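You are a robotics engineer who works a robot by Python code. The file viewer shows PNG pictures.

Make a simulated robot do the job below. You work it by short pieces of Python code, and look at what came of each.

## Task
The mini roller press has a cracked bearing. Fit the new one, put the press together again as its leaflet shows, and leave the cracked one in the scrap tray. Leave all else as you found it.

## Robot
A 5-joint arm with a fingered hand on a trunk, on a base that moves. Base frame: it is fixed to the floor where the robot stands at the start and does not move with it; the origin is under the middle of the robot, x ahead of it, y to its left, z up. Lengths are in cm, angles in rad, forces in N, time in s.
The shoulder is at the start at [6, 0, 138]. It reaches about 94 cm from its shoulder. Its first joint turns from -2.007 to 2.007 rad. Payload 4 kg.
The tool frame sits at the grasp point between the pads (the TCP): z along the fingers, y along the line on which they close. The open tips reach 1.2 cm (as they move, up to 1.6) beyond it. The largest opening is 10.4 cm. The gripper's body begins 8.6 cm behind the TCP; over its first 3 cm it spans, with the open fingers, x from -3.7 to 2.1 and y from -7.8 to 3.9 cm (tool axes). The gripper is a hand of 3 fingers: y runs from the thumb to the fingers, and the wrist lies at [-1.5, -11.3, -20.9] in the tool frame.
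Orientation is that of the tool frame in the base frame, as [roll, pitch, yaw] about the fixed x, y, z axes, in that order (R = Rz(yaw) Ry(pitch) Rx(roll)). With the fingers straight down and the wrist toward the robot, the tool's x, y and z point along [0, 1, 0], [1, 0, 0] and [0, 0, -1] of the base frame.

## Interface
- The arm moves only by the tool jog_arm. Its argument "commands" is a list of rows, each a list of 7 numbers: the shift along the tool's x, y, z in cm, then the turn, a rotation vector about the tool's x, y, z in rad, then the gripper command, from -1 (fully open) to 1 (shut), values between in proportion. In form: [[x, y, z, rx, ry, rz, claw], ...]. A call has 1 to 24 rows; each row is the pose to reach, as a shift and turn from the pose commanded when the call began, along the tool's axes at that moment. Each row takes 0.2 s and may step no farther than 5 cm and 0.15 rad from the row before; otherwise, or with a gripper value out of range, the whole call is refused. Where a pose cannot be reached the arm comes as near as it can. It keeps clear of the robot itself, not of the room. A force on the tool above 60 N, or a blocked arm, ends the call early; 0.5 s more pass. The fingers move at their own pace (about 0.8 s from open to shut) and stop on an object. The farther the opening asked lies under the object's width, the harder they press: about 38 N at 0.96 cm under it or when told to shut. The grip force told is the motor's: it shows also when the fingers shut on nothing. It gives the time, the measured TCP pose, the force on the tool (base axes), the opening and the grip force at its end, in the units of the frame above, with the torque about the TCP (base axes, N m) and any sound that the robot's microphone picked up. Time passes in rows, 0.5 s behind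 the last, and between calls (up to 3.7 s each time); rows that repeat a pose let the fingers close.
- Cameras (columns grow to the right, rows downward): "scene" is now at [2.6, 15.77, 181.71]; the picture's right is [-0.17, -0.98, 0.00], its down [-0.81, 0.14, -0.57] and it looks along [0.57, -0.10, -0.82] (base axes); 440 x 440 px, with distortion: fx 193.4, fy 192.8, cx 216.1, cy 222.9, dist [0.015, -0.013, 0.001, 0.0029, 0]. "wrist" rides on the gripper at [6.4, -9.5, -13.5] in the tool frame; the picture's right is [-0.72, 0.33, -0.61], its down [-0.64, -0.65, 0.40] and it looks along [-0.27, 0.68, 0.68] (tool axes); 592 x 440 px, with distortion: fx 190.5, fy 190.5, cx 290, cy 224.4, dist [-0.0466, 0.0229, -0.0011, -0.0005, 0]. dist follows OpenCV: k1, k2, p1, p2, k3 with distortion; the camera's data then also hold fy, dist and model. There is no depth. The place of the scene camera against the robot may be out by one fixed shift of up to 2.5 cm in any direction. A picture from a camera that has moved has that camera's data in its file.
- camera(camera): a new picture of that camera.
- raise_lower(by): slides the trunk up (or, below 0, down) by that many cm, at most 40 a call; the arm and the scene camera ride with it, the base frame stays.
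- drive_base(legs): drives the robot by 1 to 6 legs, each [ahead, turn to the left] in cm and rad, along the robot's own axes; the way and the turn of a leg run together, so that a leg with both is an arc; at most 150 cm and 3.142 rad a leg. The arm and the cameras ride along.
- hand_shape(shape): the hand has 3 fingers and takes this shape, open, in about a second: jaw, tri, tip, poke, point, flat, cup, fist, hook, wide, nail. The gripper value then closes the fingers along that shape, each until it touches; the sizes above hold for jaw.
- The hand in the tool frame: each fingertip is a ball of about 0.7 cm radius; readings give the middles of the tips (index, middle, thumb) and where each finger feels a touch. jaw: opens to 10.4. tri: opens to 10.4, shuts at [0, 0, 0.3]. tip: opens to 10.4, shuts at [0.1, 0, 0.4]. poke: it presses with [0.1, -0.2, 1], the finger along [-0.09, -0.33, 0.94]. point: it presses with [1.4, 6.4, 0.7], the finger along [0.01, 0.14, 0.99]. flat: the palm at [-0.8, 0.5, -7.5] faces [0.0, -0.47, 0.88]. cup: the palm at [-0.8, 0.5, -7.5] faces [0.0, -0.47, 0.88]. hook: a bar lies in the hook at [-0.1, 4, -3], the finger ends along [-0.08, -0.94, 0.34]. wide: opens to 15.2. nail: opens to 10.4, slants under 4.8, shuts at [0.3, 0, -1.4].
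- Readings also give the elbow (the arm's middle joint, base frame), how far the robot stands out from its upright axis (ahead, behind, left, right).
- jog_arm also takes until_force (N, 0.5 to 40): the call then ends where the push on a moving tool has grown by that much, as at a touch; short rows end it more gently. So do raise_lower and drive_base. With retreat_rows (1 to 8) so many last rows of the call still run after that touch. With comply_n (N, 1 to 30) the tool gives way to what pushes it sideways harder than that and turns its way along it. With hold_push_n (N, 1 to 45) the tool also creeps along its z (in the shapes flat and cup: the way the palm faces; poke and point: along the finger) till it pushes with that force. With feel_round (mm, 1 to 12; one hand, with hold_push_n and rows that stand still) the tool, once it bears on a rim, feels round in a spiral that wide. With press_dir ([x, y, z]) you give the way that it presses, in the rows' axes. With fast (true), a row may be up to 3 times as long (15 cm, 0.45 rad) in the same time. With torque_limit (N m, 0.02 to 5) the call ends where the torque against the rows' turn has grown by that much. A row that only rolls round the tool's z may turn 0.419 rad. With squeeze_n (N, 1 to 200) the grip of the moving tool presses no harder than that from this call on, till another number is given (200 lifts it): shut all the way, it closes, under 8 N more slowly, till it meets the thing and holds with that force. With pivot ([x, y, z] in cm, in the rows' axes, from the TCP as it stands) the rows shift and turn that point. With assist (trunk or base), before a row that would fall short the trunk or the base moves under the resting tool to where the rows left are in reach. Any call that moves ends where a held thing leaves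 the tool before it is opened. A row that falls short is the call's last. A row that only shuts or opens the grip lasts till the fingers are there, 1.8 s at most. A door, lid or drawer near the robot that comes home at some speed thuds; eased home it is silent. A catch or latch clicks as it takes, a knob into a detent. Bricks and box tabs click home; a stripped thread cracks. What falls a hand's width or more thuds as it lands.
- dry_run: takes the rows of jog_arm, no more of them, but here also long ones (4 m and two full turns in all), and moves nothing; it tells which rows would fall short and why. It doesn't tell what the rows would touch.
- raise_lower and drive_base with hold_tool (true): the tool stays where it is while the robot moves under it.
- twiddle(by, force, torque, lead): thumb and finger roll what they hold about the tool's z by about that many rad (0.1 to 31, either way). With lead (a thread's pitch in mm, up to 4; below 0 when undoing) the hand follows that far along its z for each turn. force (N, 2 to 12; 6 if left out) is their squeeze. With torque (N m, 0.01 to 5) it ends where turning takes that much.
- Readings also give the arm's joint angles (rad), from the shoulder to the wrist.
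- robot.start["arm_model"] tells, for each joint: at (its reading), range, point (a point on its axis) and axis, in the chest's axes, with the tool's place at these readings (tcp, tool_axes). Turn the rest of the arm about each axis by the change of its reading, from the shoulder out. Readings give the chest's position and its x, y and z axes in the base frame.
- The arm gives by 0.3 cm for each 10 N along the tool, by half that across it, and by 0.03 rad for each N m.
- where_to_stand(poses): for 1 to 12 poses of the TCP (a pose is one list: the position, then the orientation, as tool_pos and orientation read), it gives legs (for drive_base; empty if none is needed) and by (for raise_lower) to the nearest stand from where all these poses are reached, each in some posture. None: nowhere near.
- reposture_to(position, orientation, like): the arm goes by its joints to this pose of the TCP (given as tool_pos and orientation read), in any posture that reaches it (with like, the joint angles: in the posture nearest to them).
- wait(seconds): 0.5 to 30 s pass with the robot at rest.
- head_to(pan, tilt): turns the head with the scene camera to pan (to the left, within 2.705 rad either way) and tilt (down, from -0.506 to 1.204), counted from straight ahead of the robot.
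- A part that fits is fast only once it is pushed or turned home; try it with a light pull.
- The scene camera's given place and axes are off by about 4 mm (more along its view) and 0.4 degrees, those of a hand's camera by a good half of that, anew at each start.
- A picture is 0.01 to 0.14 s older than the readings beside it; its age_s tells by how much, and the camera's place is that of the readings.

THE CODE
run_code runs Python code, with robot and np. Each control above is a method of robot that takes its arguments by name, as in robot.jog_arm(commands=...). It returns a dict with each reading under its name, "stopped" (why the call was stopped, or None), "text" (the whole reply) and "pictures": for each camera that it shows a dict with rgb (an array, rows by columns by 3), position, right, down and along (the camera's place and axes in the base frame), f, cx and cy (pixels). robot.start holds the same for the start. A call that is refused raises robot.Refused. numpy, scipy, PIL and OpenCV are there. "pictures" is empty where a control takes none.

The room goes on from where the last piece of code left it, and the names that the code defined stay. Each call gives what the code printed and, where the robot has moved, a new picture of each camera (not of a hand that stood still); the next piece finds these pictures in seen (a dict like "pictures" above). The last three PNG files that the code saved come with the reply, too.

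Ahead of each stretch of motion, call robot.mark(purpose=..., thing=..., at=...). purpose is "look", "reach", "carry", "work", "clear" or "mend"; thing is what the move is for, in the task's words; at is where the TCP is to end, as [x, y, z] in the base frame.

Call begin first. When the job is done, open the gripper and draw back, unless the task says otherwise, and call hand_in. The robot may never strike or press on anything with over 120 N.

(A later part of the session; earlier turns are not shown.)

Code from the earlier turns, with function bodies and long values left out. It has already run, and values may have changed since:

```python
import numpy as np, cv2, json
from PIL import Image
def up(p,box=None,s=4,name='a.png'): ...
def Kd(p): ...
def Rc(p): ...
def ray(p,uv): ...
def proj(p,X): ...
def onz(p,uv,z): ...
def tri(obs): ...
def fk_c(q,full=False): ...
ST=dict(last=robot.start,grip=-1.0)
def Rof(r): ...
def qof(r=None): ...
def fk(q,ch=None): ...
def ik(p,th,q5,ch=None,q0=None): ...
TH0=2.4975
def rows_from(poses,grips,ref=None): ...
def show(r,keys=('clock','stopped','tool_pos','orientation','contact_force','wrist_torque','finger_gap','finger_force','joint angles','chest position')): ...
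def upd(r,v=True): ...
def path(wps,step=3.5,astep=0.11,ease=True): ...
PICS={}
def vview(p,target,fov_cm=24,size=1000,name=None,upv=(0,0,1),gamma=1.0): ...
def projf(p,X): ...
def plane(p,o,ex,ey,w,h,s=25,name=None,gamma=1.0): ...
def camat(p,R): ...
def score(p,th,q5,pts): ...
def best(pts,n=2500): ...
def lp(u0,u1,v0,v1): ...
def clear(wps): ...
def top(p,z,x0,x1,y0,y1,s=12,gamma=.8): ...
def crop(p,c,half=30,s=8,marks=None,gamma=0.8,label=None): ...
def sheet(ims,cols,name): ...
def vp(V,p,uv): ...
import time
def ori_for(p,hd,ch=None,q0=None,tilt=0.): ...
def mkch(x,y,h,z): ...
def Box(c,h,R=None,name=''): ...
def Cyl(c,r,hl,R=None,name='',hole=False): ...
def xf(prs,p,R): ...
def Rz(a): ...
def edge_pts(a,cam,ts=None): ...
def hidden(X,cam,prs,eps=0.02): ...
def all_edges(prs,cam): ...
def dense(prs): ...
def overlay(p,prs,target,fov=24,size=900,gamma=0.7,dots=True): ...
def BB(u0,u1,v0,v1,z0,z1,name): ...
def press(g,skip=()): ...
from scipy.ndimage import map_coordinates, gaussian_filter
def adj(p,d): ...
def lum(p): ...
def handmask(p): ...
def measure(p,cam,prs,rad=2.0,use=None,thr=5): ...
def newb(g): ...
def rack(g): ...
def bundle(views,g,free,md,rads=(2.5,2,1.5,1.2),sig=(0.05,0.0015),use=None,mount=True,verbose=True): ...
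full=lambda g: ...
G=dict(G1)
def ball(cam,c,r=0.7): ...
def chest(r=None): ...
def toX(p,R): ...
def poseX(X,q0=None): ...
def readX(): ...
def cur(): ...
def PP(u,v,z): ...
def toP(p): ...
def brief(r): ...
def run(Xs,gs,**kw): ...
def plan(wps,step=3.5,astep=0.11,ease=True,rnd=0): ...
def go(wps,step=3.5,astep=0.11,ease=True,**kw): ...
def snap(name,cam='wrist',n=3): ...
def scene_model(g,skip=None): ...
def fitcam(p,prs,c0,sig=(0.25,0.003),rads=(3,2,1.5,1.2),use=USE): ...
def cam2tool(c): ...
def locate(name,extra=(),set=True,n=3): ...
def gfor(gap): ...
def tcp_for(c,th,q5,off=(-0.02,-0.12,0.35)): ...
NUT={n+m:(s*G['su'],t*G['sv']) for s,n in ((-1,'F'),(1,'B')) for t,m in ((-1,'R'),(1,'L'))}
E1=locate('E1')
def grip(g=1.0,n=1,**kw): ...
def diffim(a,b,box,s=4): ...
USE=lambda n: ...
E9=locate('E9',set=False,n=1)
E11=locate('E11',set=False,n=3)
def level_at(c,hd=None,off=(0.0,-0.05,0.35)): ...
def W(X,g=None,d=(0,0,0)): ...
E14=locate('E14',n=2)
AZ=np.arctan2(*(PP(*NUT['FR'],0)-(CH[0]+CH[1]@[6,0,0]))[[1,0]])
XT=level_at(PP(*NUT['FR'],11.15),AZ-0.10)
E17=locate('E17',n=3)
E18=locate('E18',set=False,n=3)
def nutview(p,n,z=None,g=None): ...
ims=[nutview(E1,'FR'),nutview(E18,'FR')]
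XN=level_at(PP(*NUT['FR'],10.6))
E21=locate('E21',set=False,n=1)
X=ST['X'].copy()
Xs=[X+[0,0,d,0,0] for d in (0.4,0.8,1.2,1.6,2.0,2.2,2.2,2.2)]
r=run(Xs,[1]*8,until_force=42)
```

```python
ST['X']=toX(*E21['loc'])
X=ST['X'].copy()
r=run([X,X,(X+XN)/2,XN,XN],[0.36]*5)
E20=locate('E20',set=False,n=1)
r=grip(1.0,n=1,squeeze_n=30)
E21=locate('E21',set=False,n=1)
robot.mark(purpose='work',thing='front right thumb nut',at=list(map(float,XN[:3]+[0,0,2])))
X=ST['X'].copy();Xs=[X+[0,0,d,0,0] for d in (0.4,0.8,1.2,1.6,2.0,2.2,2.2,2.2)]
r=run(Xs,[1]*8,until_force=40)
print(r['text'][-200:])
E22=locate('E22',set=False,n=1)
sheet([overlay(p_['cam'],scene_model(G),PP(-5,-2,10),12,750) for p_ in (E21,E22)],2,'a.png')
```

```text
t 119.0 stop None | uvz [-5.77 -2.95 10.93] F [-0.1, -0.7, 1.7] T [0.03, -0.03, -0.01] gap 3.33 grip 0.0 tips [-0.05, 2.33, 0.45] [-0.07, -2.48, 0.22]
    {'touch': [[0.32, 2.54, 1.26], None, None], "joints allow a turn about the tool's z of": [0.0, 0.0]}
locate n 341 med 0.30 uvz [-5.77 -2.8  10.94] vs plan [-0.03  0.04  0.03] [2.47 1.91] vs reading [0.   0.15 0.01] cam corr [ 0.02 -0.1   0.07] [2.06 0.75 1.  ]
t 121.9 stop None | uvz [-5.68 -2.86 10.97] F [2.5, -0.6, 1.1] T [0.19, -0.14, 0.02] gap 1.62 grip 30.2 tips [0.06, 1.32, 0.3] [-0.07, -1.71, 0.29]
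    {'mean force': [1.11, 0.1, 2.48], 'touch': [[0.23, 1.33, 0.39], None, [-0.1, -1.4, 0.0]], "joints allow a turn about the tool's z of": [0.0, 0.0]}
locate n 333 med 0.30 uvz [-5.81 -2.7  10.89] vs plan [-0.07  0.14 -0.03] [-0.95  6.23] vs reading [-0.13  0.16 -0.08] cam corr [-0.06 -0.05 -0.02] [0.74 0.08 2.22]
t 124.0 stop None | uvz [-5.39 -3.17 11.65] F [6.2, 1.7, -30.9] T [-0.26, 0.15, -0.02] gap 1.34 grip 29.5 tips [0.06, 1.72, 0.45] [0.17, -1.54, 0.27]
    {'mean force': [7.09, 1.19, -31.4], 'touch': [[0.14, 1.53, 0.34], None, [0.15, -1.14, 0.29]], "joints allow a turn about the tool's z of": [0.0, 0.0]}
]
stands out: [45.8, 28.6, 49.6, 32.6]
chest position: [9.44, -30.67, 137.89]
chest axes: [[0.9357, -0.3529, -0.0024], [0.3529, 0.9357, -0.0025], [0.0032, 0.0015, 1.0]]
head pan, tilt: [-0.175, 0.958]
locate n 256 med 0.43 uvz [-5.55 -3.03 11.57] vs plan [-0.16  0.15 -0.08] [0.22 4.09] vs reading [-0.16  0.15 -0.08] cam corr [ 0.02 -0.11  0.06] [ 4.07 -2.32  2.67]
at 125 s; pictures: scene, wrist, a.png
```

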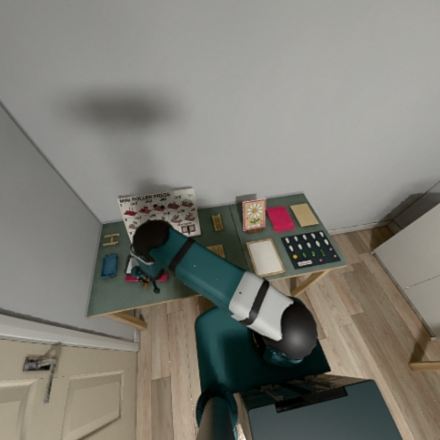

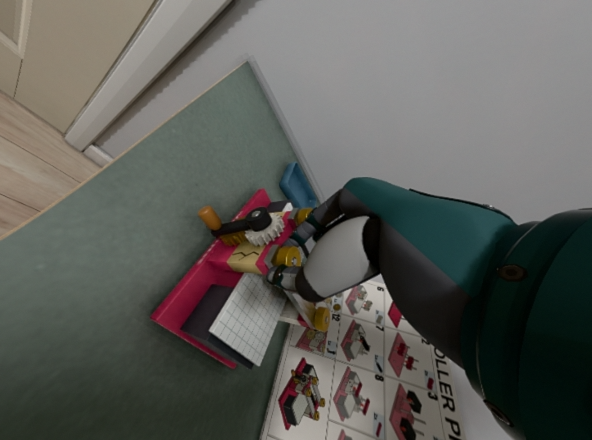

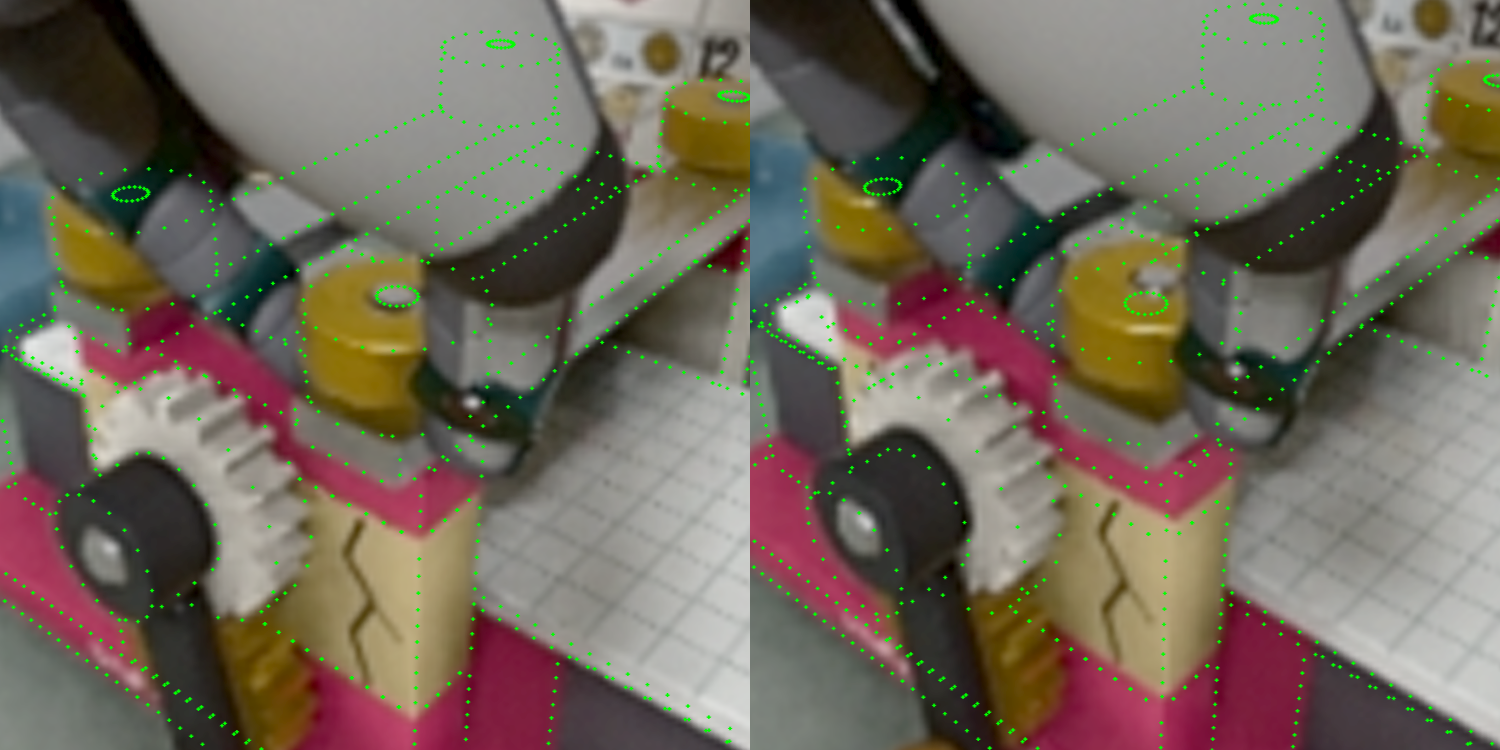

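```python
robot.mark(purpose='mend',thing='mini roller press (set it back down)',at=list(map(float,XN[:3])))
ST['X']=X+[0,0,2.2,0,0]
Xs=[X+[0,0,d,0,0] for d in (2.0,1.8,1.6,1.35,1.05,0.7,0.4,0.25,0.25,0.25)]
r=run(Xs,[1]*8+[0.33,0.33])
E23=locate('E23',set=False,n=2)
Image.fromarray(overlay(E23['cam'],scene_model(G),PP(-3,-2,7),24,1000)).save('a.png')
```

```text
t 128.4 stop None | uvz [-5.58 -2.85 11.12] F [0.1, 0.3, -0.4] T [0.01, 0.0, -0.02] gap 3.55 grip 0.0 tips [0.05, 2.44, 0.44] [-0.04, -2.57, 0.27]
    {'mean force': [0.18, 0.56, -0.03], "joints allow a turn about the tool's z of": [0.0, 0.0]}
locate n 351 med 0.30 uvz [-5.73 -2.75 11.16] vs plan [ 0.    0.09 -0.  ] [2.33 2.42] vs reading [-0.16  0.1   0.04] cam corr [-0.09 -0.05  0.06] [ 2.92 -0.15  0.94]
at 128 s; pictures: scene, wrist, a.png
```

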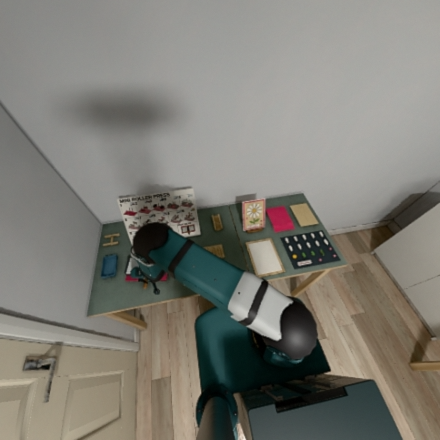

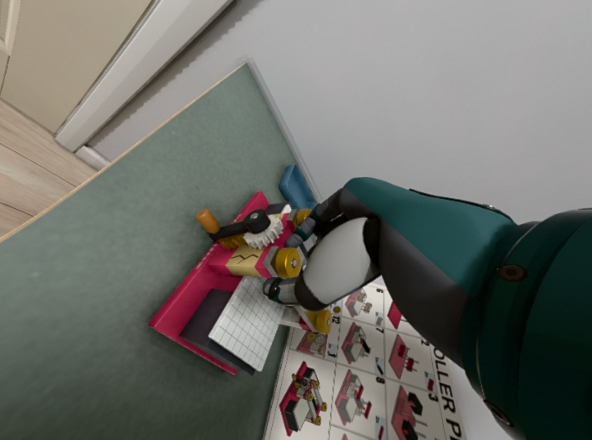

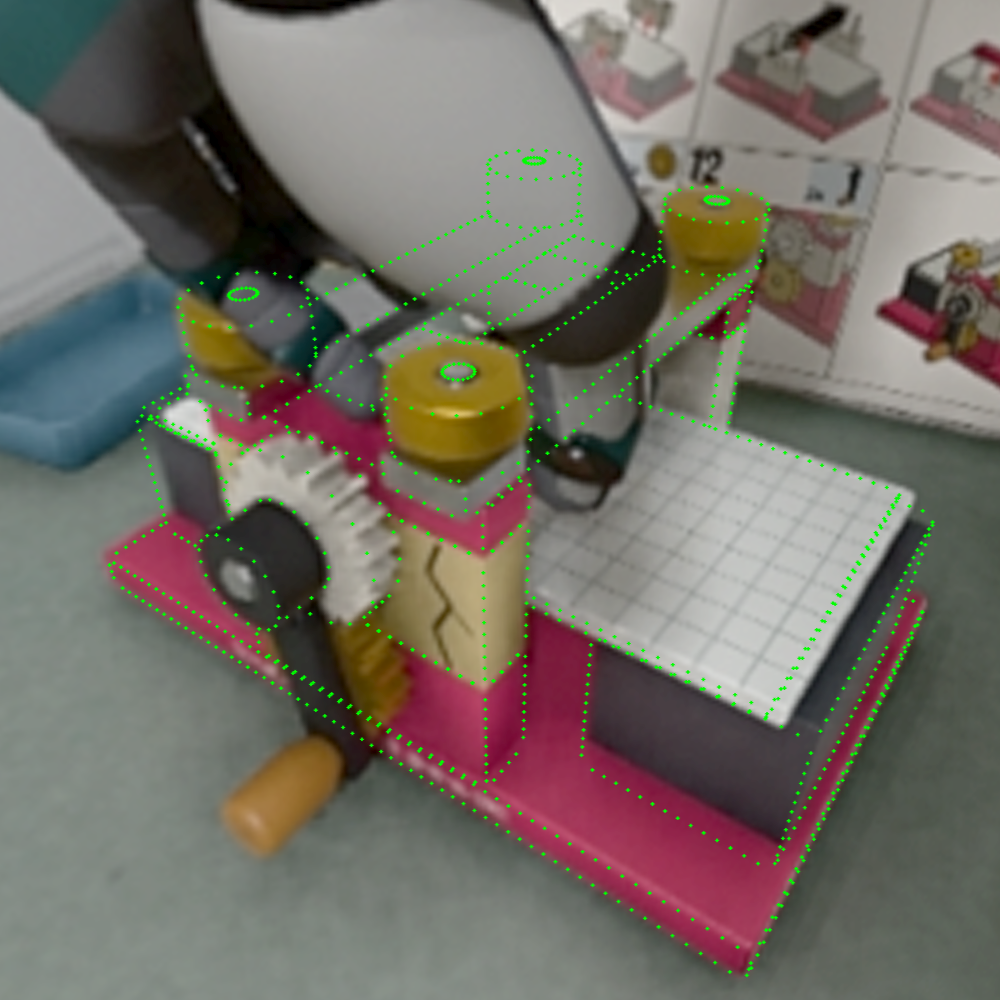

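```python
def zoomv(p,c,fov=4.5,size=600,g=.8): return vview(p['cam'],c,fov,size,None,gamma=g)['rgb']
c=PP(*NUT['FR'],11.3)
sheet([zoomv(p_,c) for p_ in (E14,E20,E23)]+[nutview(p_,'FR') for p_ in (E14,E20,E23)],3,'a.png')
```

```text
at 128 s; pictures: a.png
```

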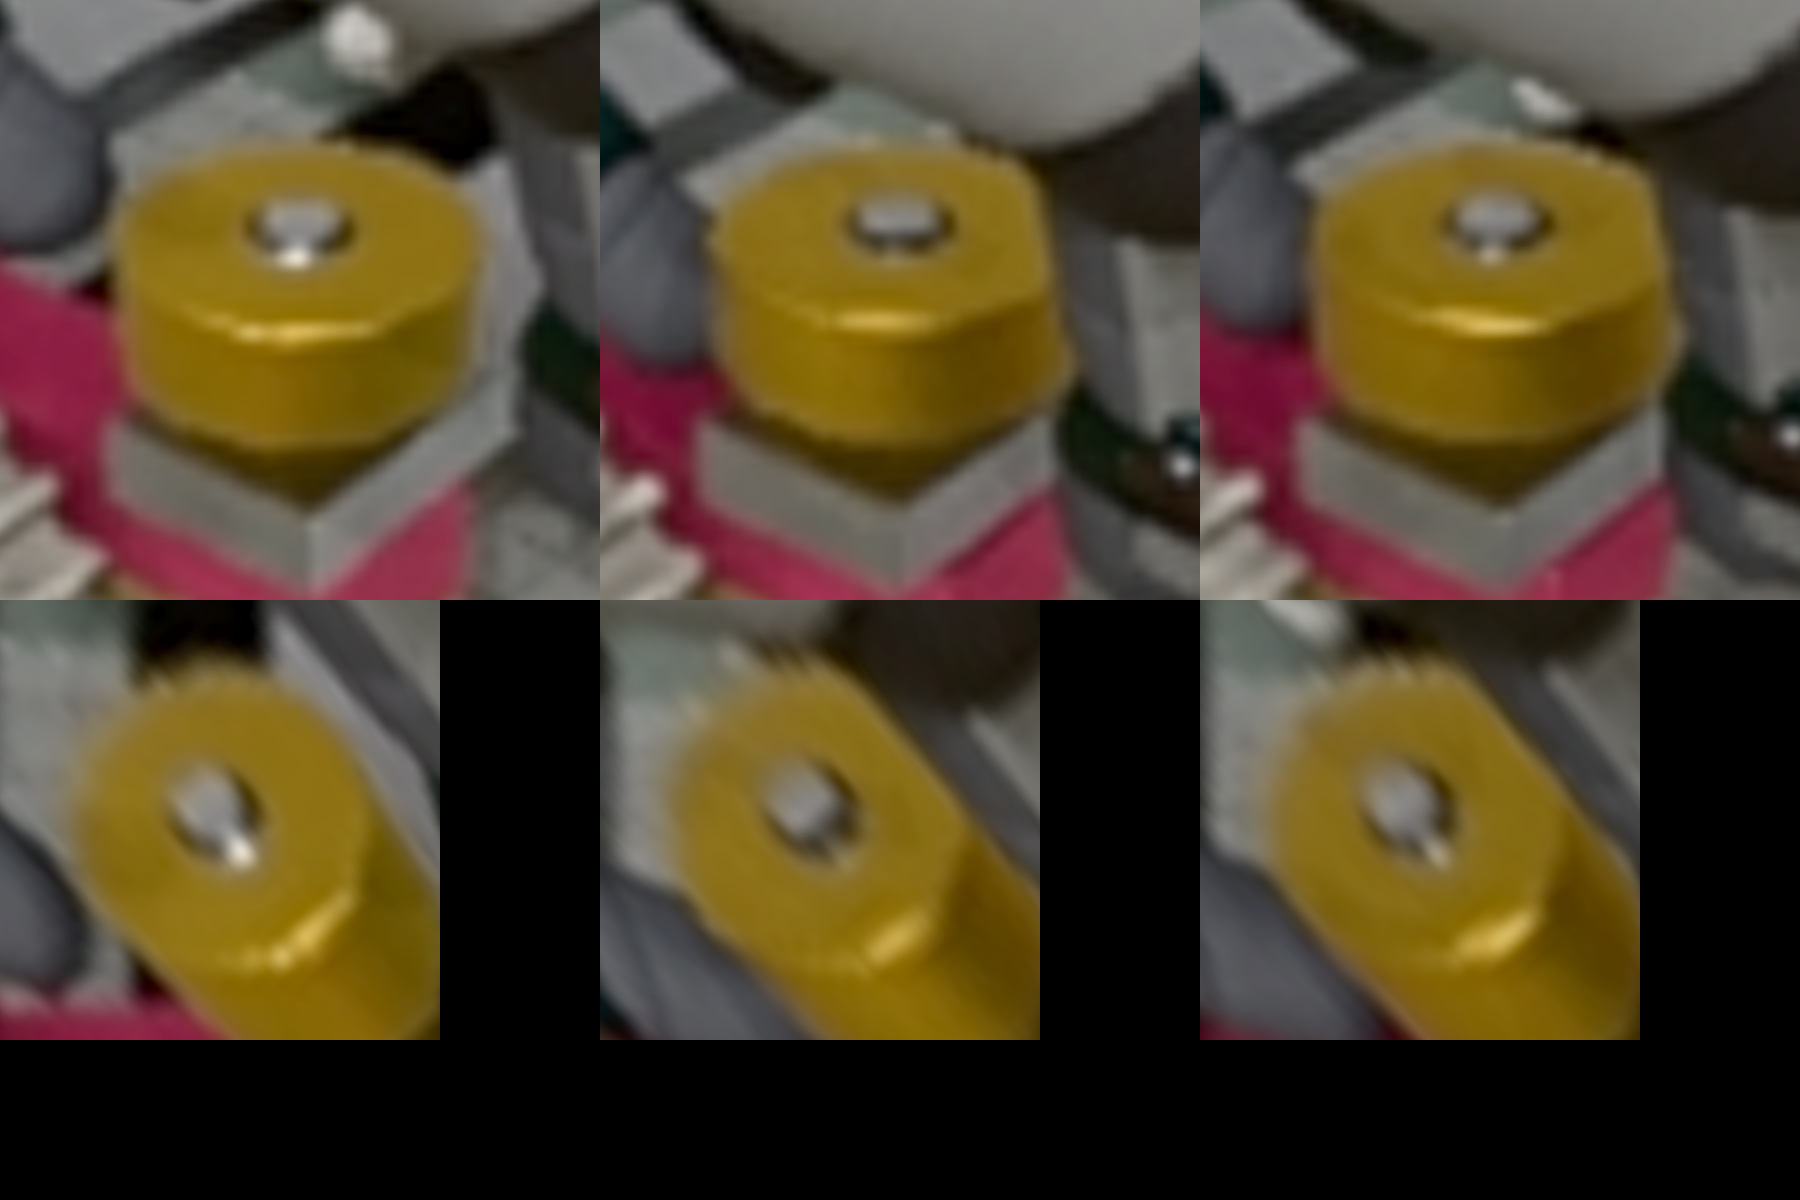

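```python
ST['X']=toX(*E23['loc'])
p=tcp_for(PP(*NUT['FR'],11.2),TH0,0,(0.0,-0.05,0.35))
robot.mark(purpose='work',thing='front right thumb nut',at=list(map(float,p)))
r=go([(p,TH0,0,0.3)])
E24=locate('E24',set=False,n=2)
r=upd(robot.twiddle(by=-3.0,force=6),False);print(r['text'][-130:]);brief(r)
E25=locate('E25',set=False,n=2)
sheet([zoomv(p_,c) for p_ in (E24,E25)]+[nutview(p_,'FR') for p_ in (E24,E25)],2,'a.png')
```

```text
t 130.4 stop None | uvz [-5.49 -3.01 11.33] F [-0.8, -0.4, 0.4] T [0.0, -0.02, 0.0] gap 3.71 grip 0.1 tips [-0.01, 2.58, 0.37] [-0.04, -2.57, 0.27]
    {"joints allow a turn about the tool's z of": [0.0, 0.0]}
locate n 276 med 0.24 uvz [-5.56 -2.92 11.41] vs plan [-0.   -0.08 -0.14] [-2.21 -2.7 ] vs reading [-0.08  0.09  0.07] cam corr [-0.13  0.02  0.06] [ 0.27  1.5  -2.05]
-0.3528, 0.0], [0.3528, 0.9357, -0.0002], [0.0001, 0.0002, 1.0]]
head pan, tilt: [-0.175, 0.958]
fingers rolled: -3.019
strokes: 7
t 147.4 stop None | uvz [-5.44 -3.1  11.4 ] F [0.9, 1.1, 0.2] T [0.0, -0.03, -0.03] gap 3.18 grip 0.0 tips [0.08, 2.38, 0.41] [-0.07, -2.4, 0.27]
    {'mean force': [0.71, 0.91, -0.1], 'fingers rolled': -3.019, 'strokes': 7}
locate n 271 med 0.25 uvz [-5.56 -2.99 11.46] vs plan [-0.   -0.14 -0.09] [-4.12 -2.85] vs reading [-0.12  0.11  0.06] cam corr [-0.14  0.02  0.03] [1.98 1.14 1.58]
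at 147 s; pictures: scene, wrist, a.png
```

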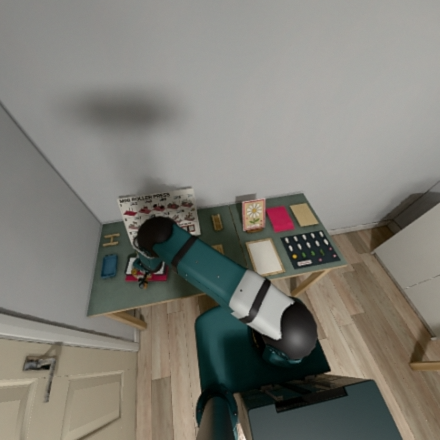

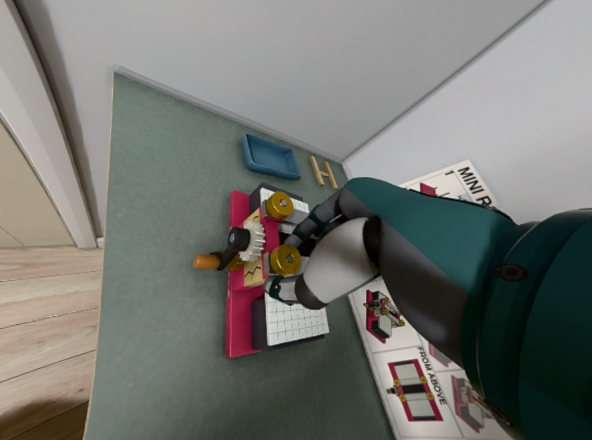

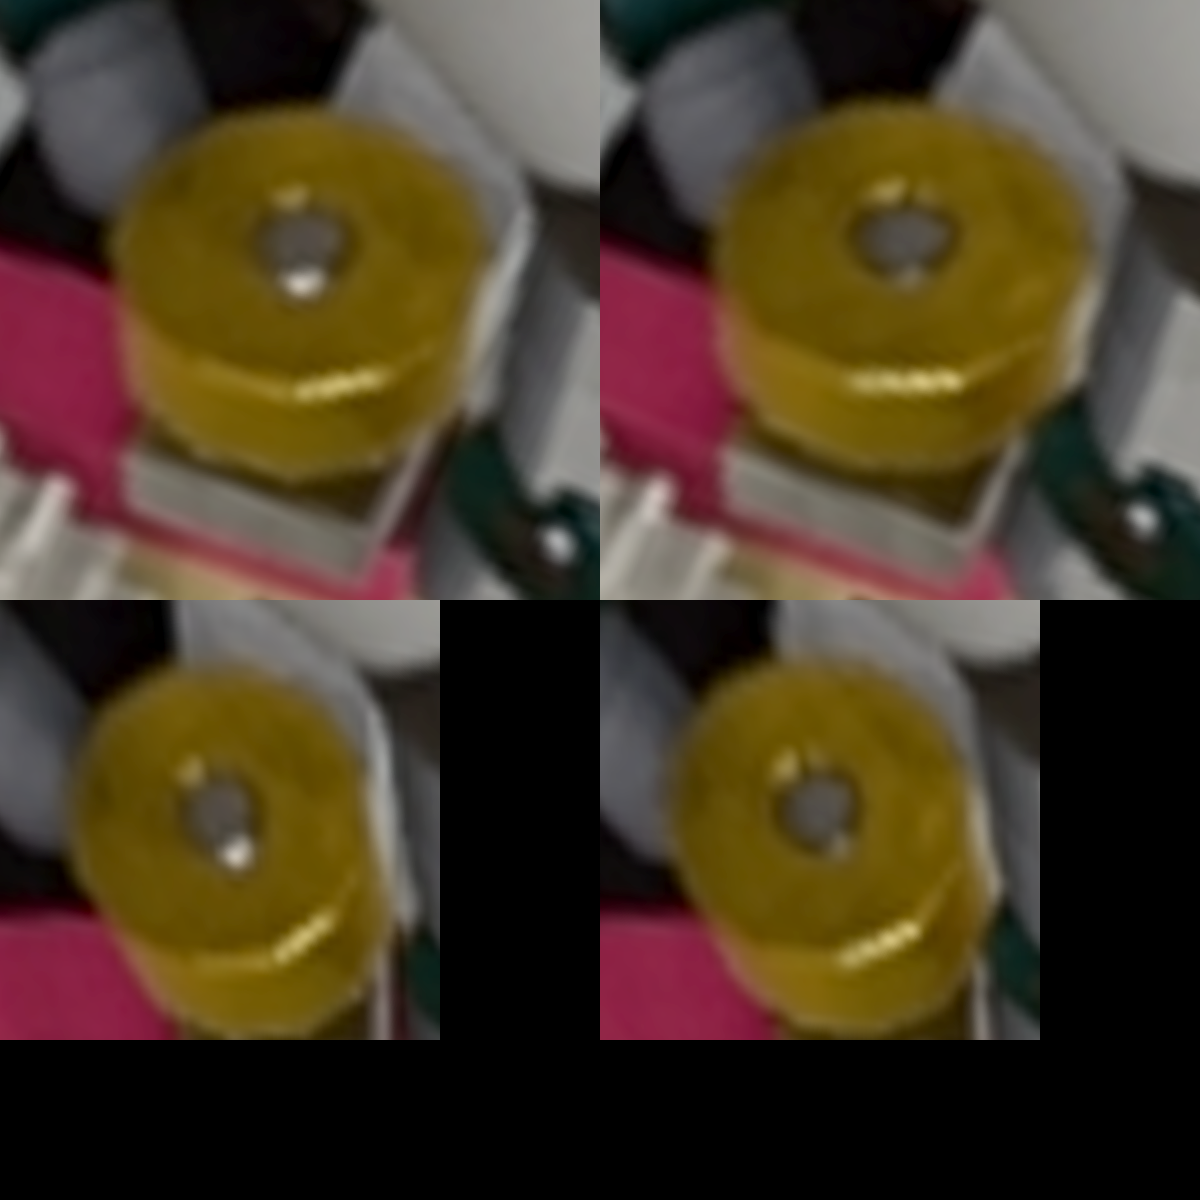

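```python
def nutz(p,n,z0=0.0,rng=(0.4,)):
    """height of nut n over its seat, from its edges"""
    cam=p['cam'];u,v=NUT[n];base=[a for a in scene_model(G,p['skip']) if a['name']!='nut'+n]
    best=None
    mk=lambda dz: Cyl(PP(u,v,(G['z4']+G['z5'])/2+dz),G['rn'],(G['z5']-G['z4'])/2,Rz(G['yaw']),'X')
    for s in np.arange(max(-0.1,z0-0.6),z0+0.61,0.1):
        dz=s
        for rad in (1.5,1.2):
            prs=base+[mk(dz)];idx,q,nn,w,I=measure(p,cam,prs,rad,lambda k:k=='X')
            X=all_edges(prs,cam['position'])[0][idx];r=((projf(cam,X)-q)*nn).sum(1);J=((projf(cam,X+[0,0,.01])-projf(cam,X))*nn).sum(1)/.01
            Wt=w*w/(1+(r/.5)**2);dz-=(J*Wt*r).sum()/((J*J*Wt).sum()+1e-6)
        sc=(Wt*np.abs(J)).sum()
        if best is None or sc>best[0]: best=(sc,dz)
    return round(best[1],3)
print([nutz(p_,'FR') for p_ in (E1,E9,E17,E24,E25)])
t=time.time()
r=upd(robot.twiddle(by=-12.5,force=6,lead=-2),False);print(r['text'][-130:],time.time()-t);brief(r)
E26=locate('E26',set=False,n=2);print(nutz(E26,'FR',0.4))
sheet([zoomv(p_,c+[0,0,.3]) for p_ in (E25,E26)],2,'a.png')
```

```text
[np.float64(0.191), np.float64(0.119), np.float64(0.183), np.float64(0.161), np.float64(0.191)]
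003], [0.0001, 0.0002, 1.0]]
head pan, tilt: [-0.175, 0.958]
fingers rolled: 0.0
strokes: 0
stopped: the wrist has no room to roll 9.058679819107056
t 150.5 stop the wrist has no room to roll | uvz [-5.41 -2.91 11.57] F [0.7, 0.1, 0.0] T [0.01, -0.04, 0.0] gap 2.26 grip 6.2 tips [0.02, 1.79, 0.49] [0.02, -1.89, 0.28]
    {'mean force': [1.09, 0.79, 0.42], 'touch': [[0.1, 1.26, 0.45], None, [-0.07, -1.39, 0.27]], 'fingers rolled': 0.0, 'strokes': 0}
locate n 249 med 0.21 uvz [-5.49 -2.89 11.44] vs plan [ 0.07 -0.04 -0.11] [-4.16 -2.8 ] vs reading [-0.08  0.01 -0.13] cam corr [-0.01 -0.02 -0.01] [ 0.77  1.86 -0.2 ]
0.251
at 152 s; pictures: scene, wrist, a.png
```

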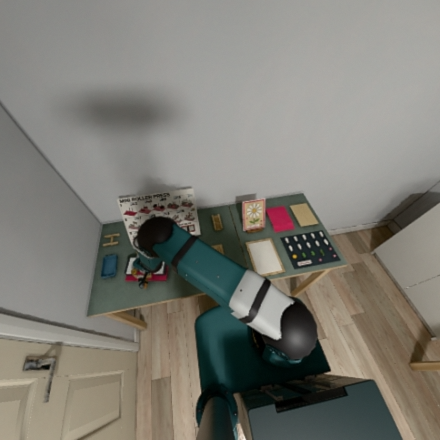

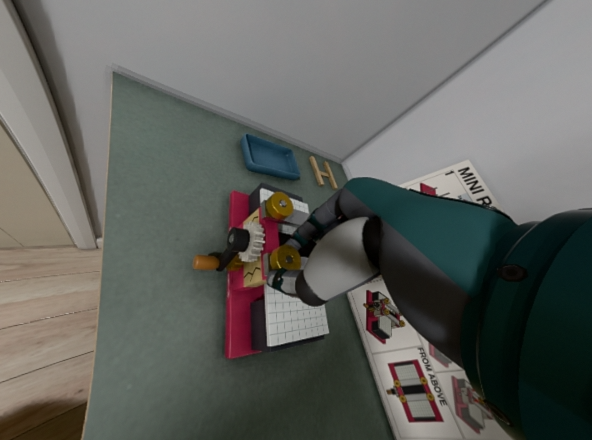

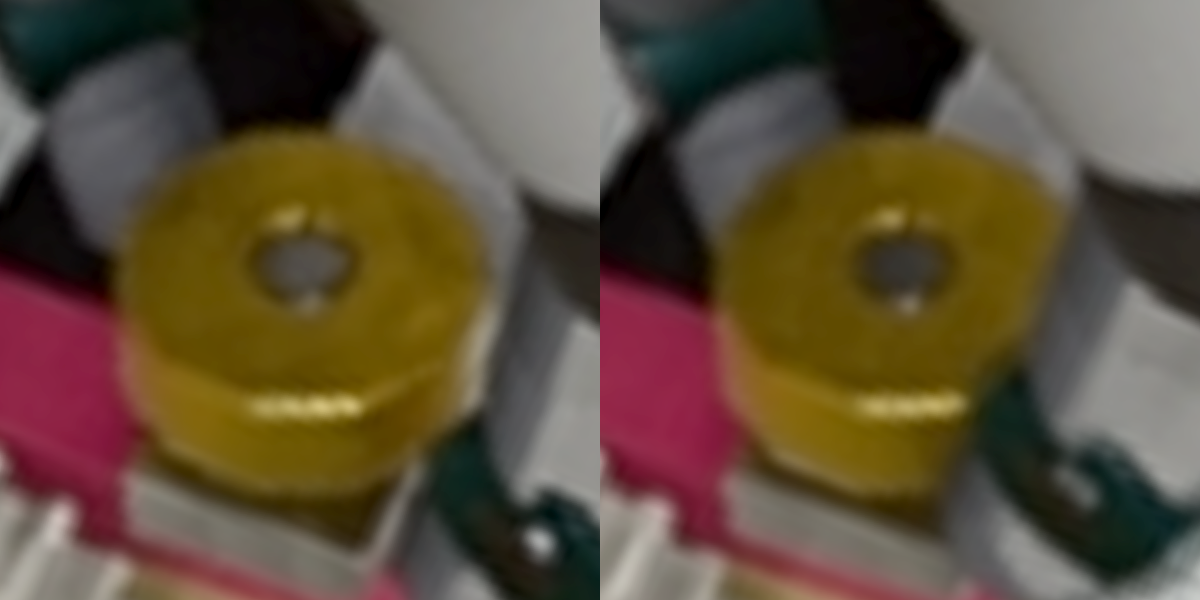

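```python
t=time.time()
r=upd(robot.twiddle(by=-5.2,force=4),False);print(r['text'][-60:],time.time()-t);brief(r)
E27=locate('E27',set=False,n=2)
def sideview(p,n,s=110,g=0.8):
    """vertical plane through the stud, facing the camera"""
    cam=p['cam'];c=PP(*NUT[n],0);d=c-cam['position'];d[2]=0;d/=np.linalg.norm(d);ex=np.cross(d,[0,0,1])
    im=plane(cam,c-2.2*ex+[0,0,15.0],ex,[0,0,-1],4.4,6.5,s,gamma=g).copy()
    for z in np.arange(9,15,0.5):
        y=int((15-z)*s);cv2.line(im,(0,y),(12,y),(0,255,255),1);cv2.putText(im,'%.1f'%z,(14,y+4),0,.4,(0,255,255),1);cv2.line(im,(int(2.2*s)-3,y),(int(2.2*s)+3,y),(0,255,0),1)
    return im
sheet([sideview(p_,'FR') for p_ in (E24,E25,E27)],3,'a.png')
```

```text
an, tilt: [-0.175, 0.958]
fingers rolled: -5.184
strokes: 11 86.07941675186157
t 178.6 stop None | uvz [-5.42 -2.92 11.55] F [0.1, 0.1, 0.6] T [0.03, -0.01, -0.02] gap 2.84 grip 0.1 tips [0.06, 2.1, 0.44] [-0.04, -2.21, 0.28]
    {'fingers rolled': -5.184, 'strokes': 11}
locate n 260 med 0.23 uvz [-5.52 -2.91 11.43] vs plan [ 0.04 -0.06 -0.12] [-4.75 -2.35] vs reading [-0.09  0.   -0.12] cam corr [-0.03  0.   -0.02] [1.32 2.87 0.74]
at 179 s; pictures: scene, wrist, a.png
```

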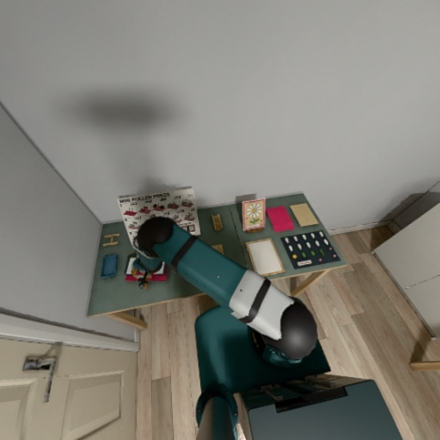

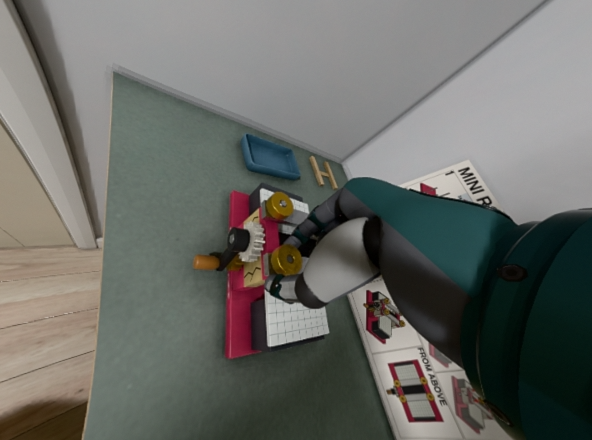

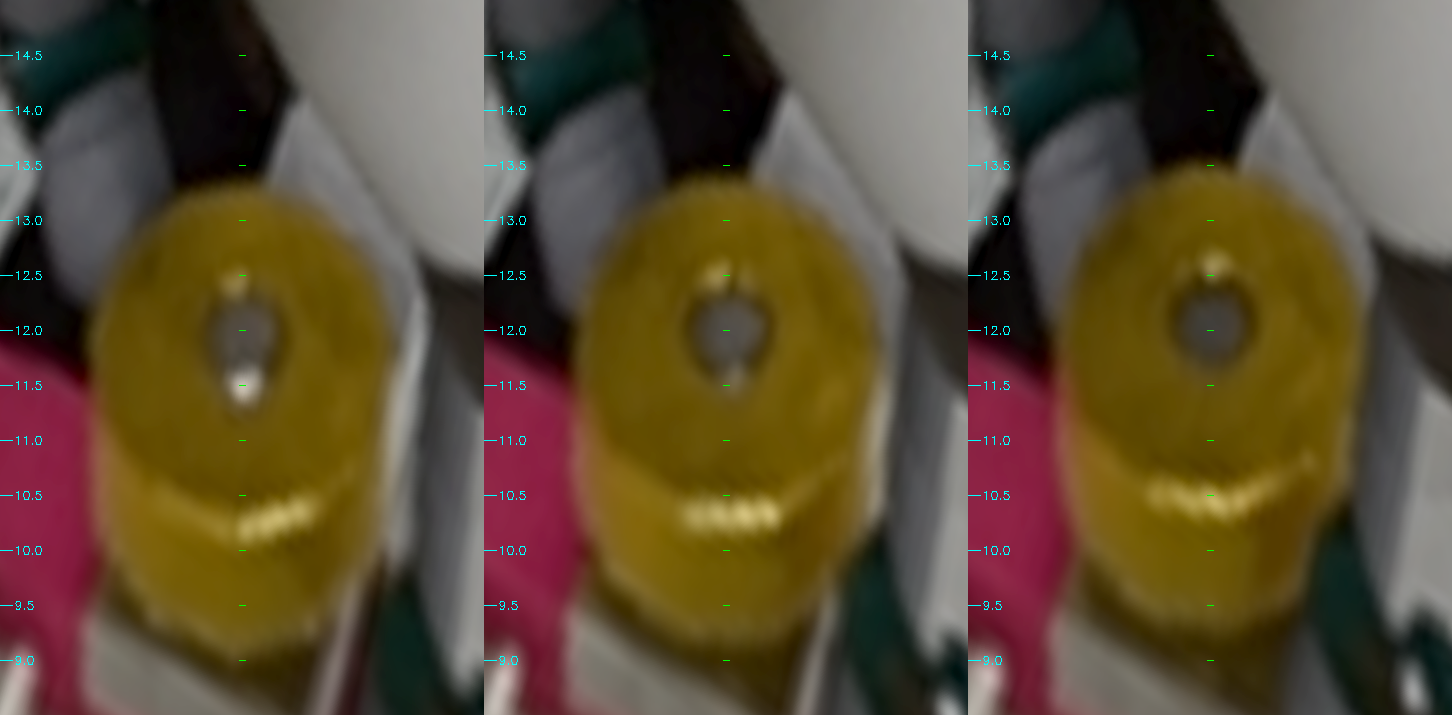

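```python
def nuttop(p,n,z0):
    """height of the nut's top face: the middle of its yellow top between far and near rim is not needed; use the silhouette's far rim"""
    cam=p['cam'];u,v=NUT[n];c=PP(u,v,0);d=c-cam['position'];b=np.arctan2(d[1],d[0])
    A=p['rgb'].astype(float);Y=gaussian_filter((np.minimum(A[...,0],A[...,1]*1.3)-A[...,2]),0.4)
    zs=np.arange(z0-0.7,z0+0.9,0.02);an=b+np.linspace(-0.5,0.5,9);out=[]
    for a in an:
        X=c+np.array([np.cos(a),np.sin(a),0])*1.36+zs[:,None]*[0,0,1.];uv=projf(cam,X);y=map_coordinates(Y,[uv[:,1],uv[:,0]],order=1)
        hi=np.median(y[:8]);k=np.where(y<hi/2)[0]
        if len(k) and hi>25: out.append(zs[k[0]])
    return round(float(np.median(out)),2) if out else None
print([nuttop(p_,'FR',11.9) for p_ in (E1,E9,E17,E24,E25,E27)])
def rise(dz,**kw):
    X=ST['X']+[0,0,dz,0,0];return run([X],[ST['grip']],**kw)
ST['grip']=0.38
r=rise(0.4)
for i in range(2):
    r=upd(robot.twiddle(by=-5.5,force=4),False);print(r['text'][-40:].replace('\n',' '))
    p_=locate('F%d'%i,set=False,n=1);print(nuttop(p_,'FR',12.3))
sheet([sideview(p_,'FR') for p_ in (E27,PICS['F0'],PICS['F1'])],3,'a.png')
```

```text
[11.94, 11.94, 11.98, 11.96, 12.04, 12.16]
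t 179.2 stop None | uvz [-5.39 -3.13 12.04] F [-0.2, 0.9, -0.3] T [-0.01, -0.01, -0.03] gap 3.11 grip 0.0 tips [0.05, 2.3, 0.35] [0.03, -2.4, 0.28]
    {"joints allow a turn about the tool's z of": [0.0, 0.0]}
, or the strokes slip, at about 0.04 N m
locate n 258 med 0.22 uvz [-5.5  -3.02 11.91] vs plan [ 0.06 -0.17 -0.04] [-3.97 -3.57] vs reading [-0.12  0.13 -0.12] cam corr [-0.04  0.02  0.11] [0.85 2.91 0.08]
12.28
.958] fingers rolled: -5.463 strokes: 11
locate n 258 med 0.22 uvz [-5.5  -3.02 11.91] vs plan [ 0.06 -0.17 -0.03] [-3.88 -3.62] vs reading [-0.12  0.13 -0.12] cam corr [-0.03  0.01  0.1 ] [ 0.73  2.89 -0.02]
12.42
at 228 s; pictures: scene, wrist, a.png
```

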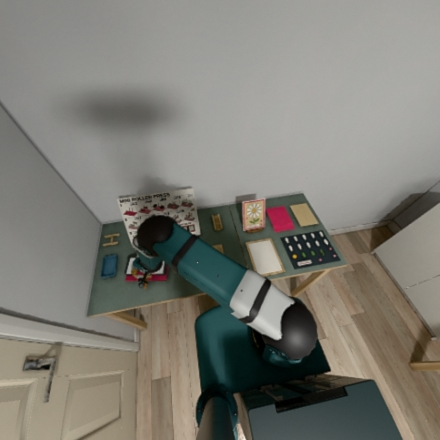

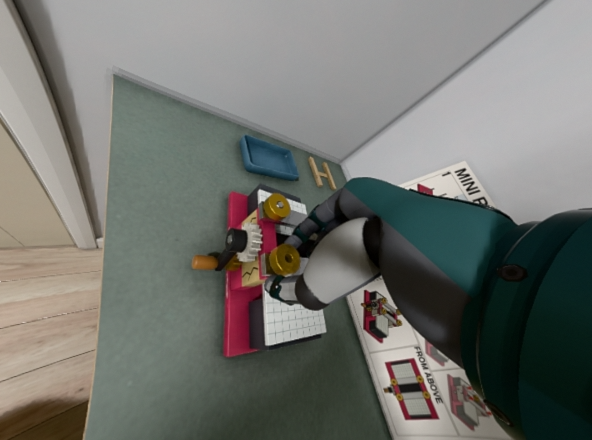

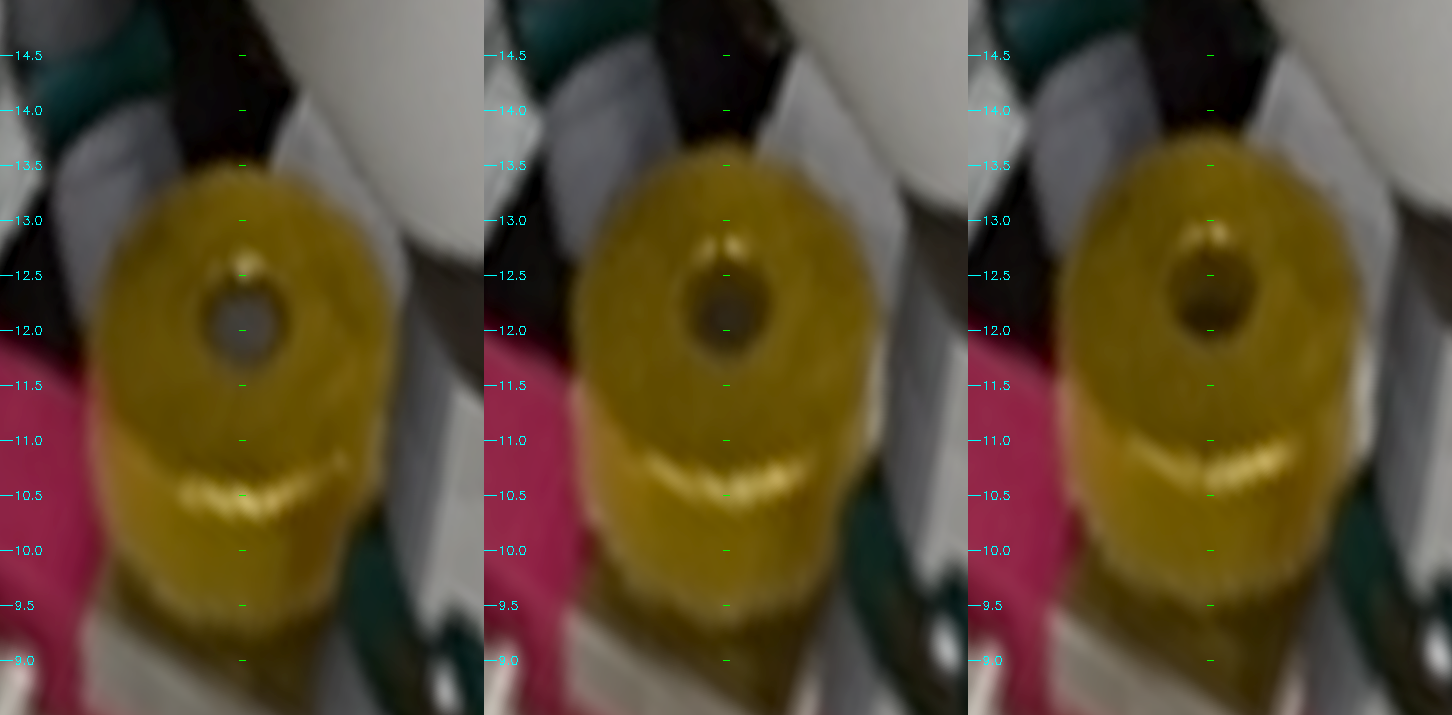

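```python
ST['X']=toX(*PICS['F1']['loc'])
THO=TH0+0.16;GO=-0.2;IDX=np.array([0.03,3.72,0.42])
def tip_at(c,th=THO,off=None):
    off=IDX if off is None else off;return np.r_[tcp_for(c,th,0,off),th,0]
def orb_pt(n,a,z,r=1.02): return PP(*NUT[n],z)+r*np.array([np.cos(a),np.sin(a),0])
ztop=12.42;A0=AZ
Xa=tip_at(orb_pt('FR',A0,ztop+0.95))
robot.mark(purpose='work',thing='front right thumb nut',at=list(map(float,Xa[:3])))
r=go([(ST['X'][:3]+[0,0,0.9],TH0+0.04,0,GO),(ST['X'][:3]+[-0.3,-0.15,2.3],TH0+0.1,0,GO),W(Xa,GO)],step=1.5)
p_=locate('O0',n=1);print(r['fingertips'])
t,R=p_['loc'];print('index',toP(t+R@r['fingertips'][0]),'thumb',toP(t+R@r['fingertips'][2]))
Image.fromarray(overlay(p_['cam'],scene_model(G),PP(-5,-3,12),14,800)).save('a.png')
```

```text
t 229.5 stop None | uvz [-6.68 -5.09 14.4 ] F [0.9, 0.4, 0.7] T [-0.01, 0.01, 0.0] gap 6.29 grip 0.1 tips [0.0, 3.79, 0.39] [-0.04, -3.86, 0.23]
    {"joints allow a turn about the tool's z of": [0.0, 0.0]}
locate n 305 med 0.29 uvz [-6.8  -4.96 14.41] vs plan [0.15 0.12 0.02] [-1.53 -2.14] vs reading [-0.12  0.13  0.01] cam corr [-0.04 -0.    0.11] [-0.25  0.9  -1.19]
[[0.0, 3.79, 0.39], [-0.86, -0.31, -4.72], [-0.04, -3.86, 0.23]]
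index [-4.83 -1.85 13.42] thumb [-8.83 -8.23 14.8 ]
at 229 s; pictures: scene, wrist, a.png
```

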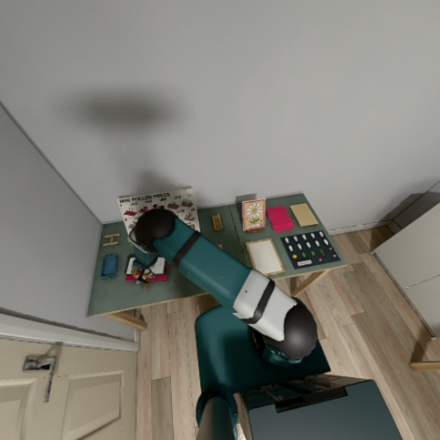

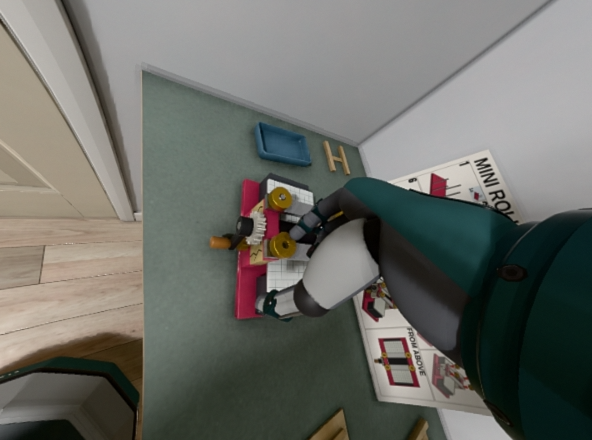

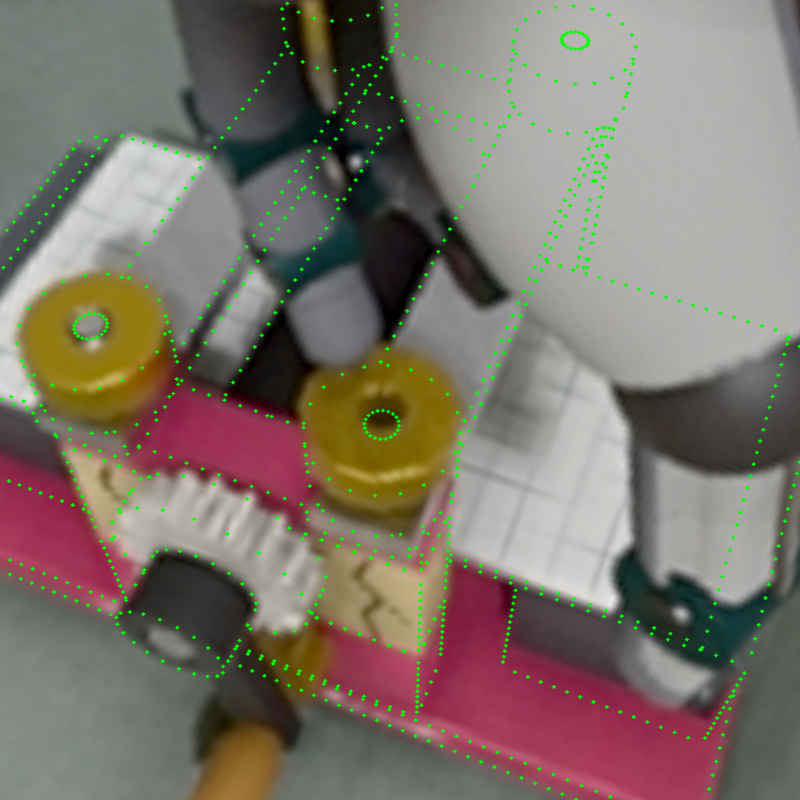

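```python
IDX=np.array([0.0,3.8,0.4])
def orbit(n,a0,turns,z,sgn=1,push=4,per=10,r=1.02,lead=(),**kw):
    k=int(round(turns*per));Xs=list(lead)+[tip_at(orb_pt(n,a0+sgn*2*np.pi*(i+1)/per,z,r)) for i in range(k)]
    R=poseX(ST['X'])[1];pd=[float(x) for x in R.T@[0,0,-1.]]
    return run(Xs,[GO]*len(Xs),hold_push_n=push,press_dir=pd,**kw)
Xc=tip_at(orb_pt('FR',A0,ztop+0.55,0.95))
r=go([W(Xc,GO)],step=0.5)
r=orbit('FR',A0,2,ztop+0.55);print(r['text'][-250:])
p_=locate('O1',n=1,set=False);t,R=p_['loc'];print('index',toP(t+R@r['fingertips'][0]),nuttop(p_,'FR',12.5))
sheet([sideview(PICS['O0'],'FR'),sideview(p_,'FR')],2,'a.png')
```

```text
t 230.5 stop None | uvz [-7.08 -5.31 14.27] F [2.9, 1.2, 1.0] T [0.06, -0.11, -0.03] gap 6.52 grip 0.0 tips [-0.11, 4.2, 0.34] [0.04, -4.01, 0.3]
    {'touch': [[-0.3, 4.18, 1.02], None, None], "joints allow a turn about the tool's z of": [0.0, 0.0]}
t 235.8 stop None | uvz [-6.52 -4.97 14.07] F [11.5, 1.2, 2.8] T [0.04, -0.26, -0.17] gap 5.95 grip 0.0 tips [-0.22, 3.45, 0.39] [0.01, -3.86, 0.29]
    {'touch': [[0.05, 3.69, 1.22], None, None], "joints allow a turn about the tool's z of": [0.0, 0.0]}
.3, 9.7]
robot x, y, heading: [9.26, -30.84, -0.364]
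stands out: [48.1, 28.6, 48.1, 32.6]
chest position: [9.19, -30.77, 138.0]
chest axes: [[0.9357, -0.3528, -0.0008], [0.3528, 0.9357, -0.0006], [0.0009, 0.0003, 1.0]]
head pan, tilt: [-0.175, 0.958]
locate n 297 med 0.26 uvz [-6.65 -4.86 14.  ] vs plan [-0.13  0.11 -0.07] [-0.53 -0.14] vs reading [-0.13  0.11 -0.07] cam corr [ 0.06 -0.01  0.11] [ 0.99 -0.71 -0.84]
index [-4.66 -2.16 13.09] 12.36
at 237 s; pictures: scene, wrist, a.png
```

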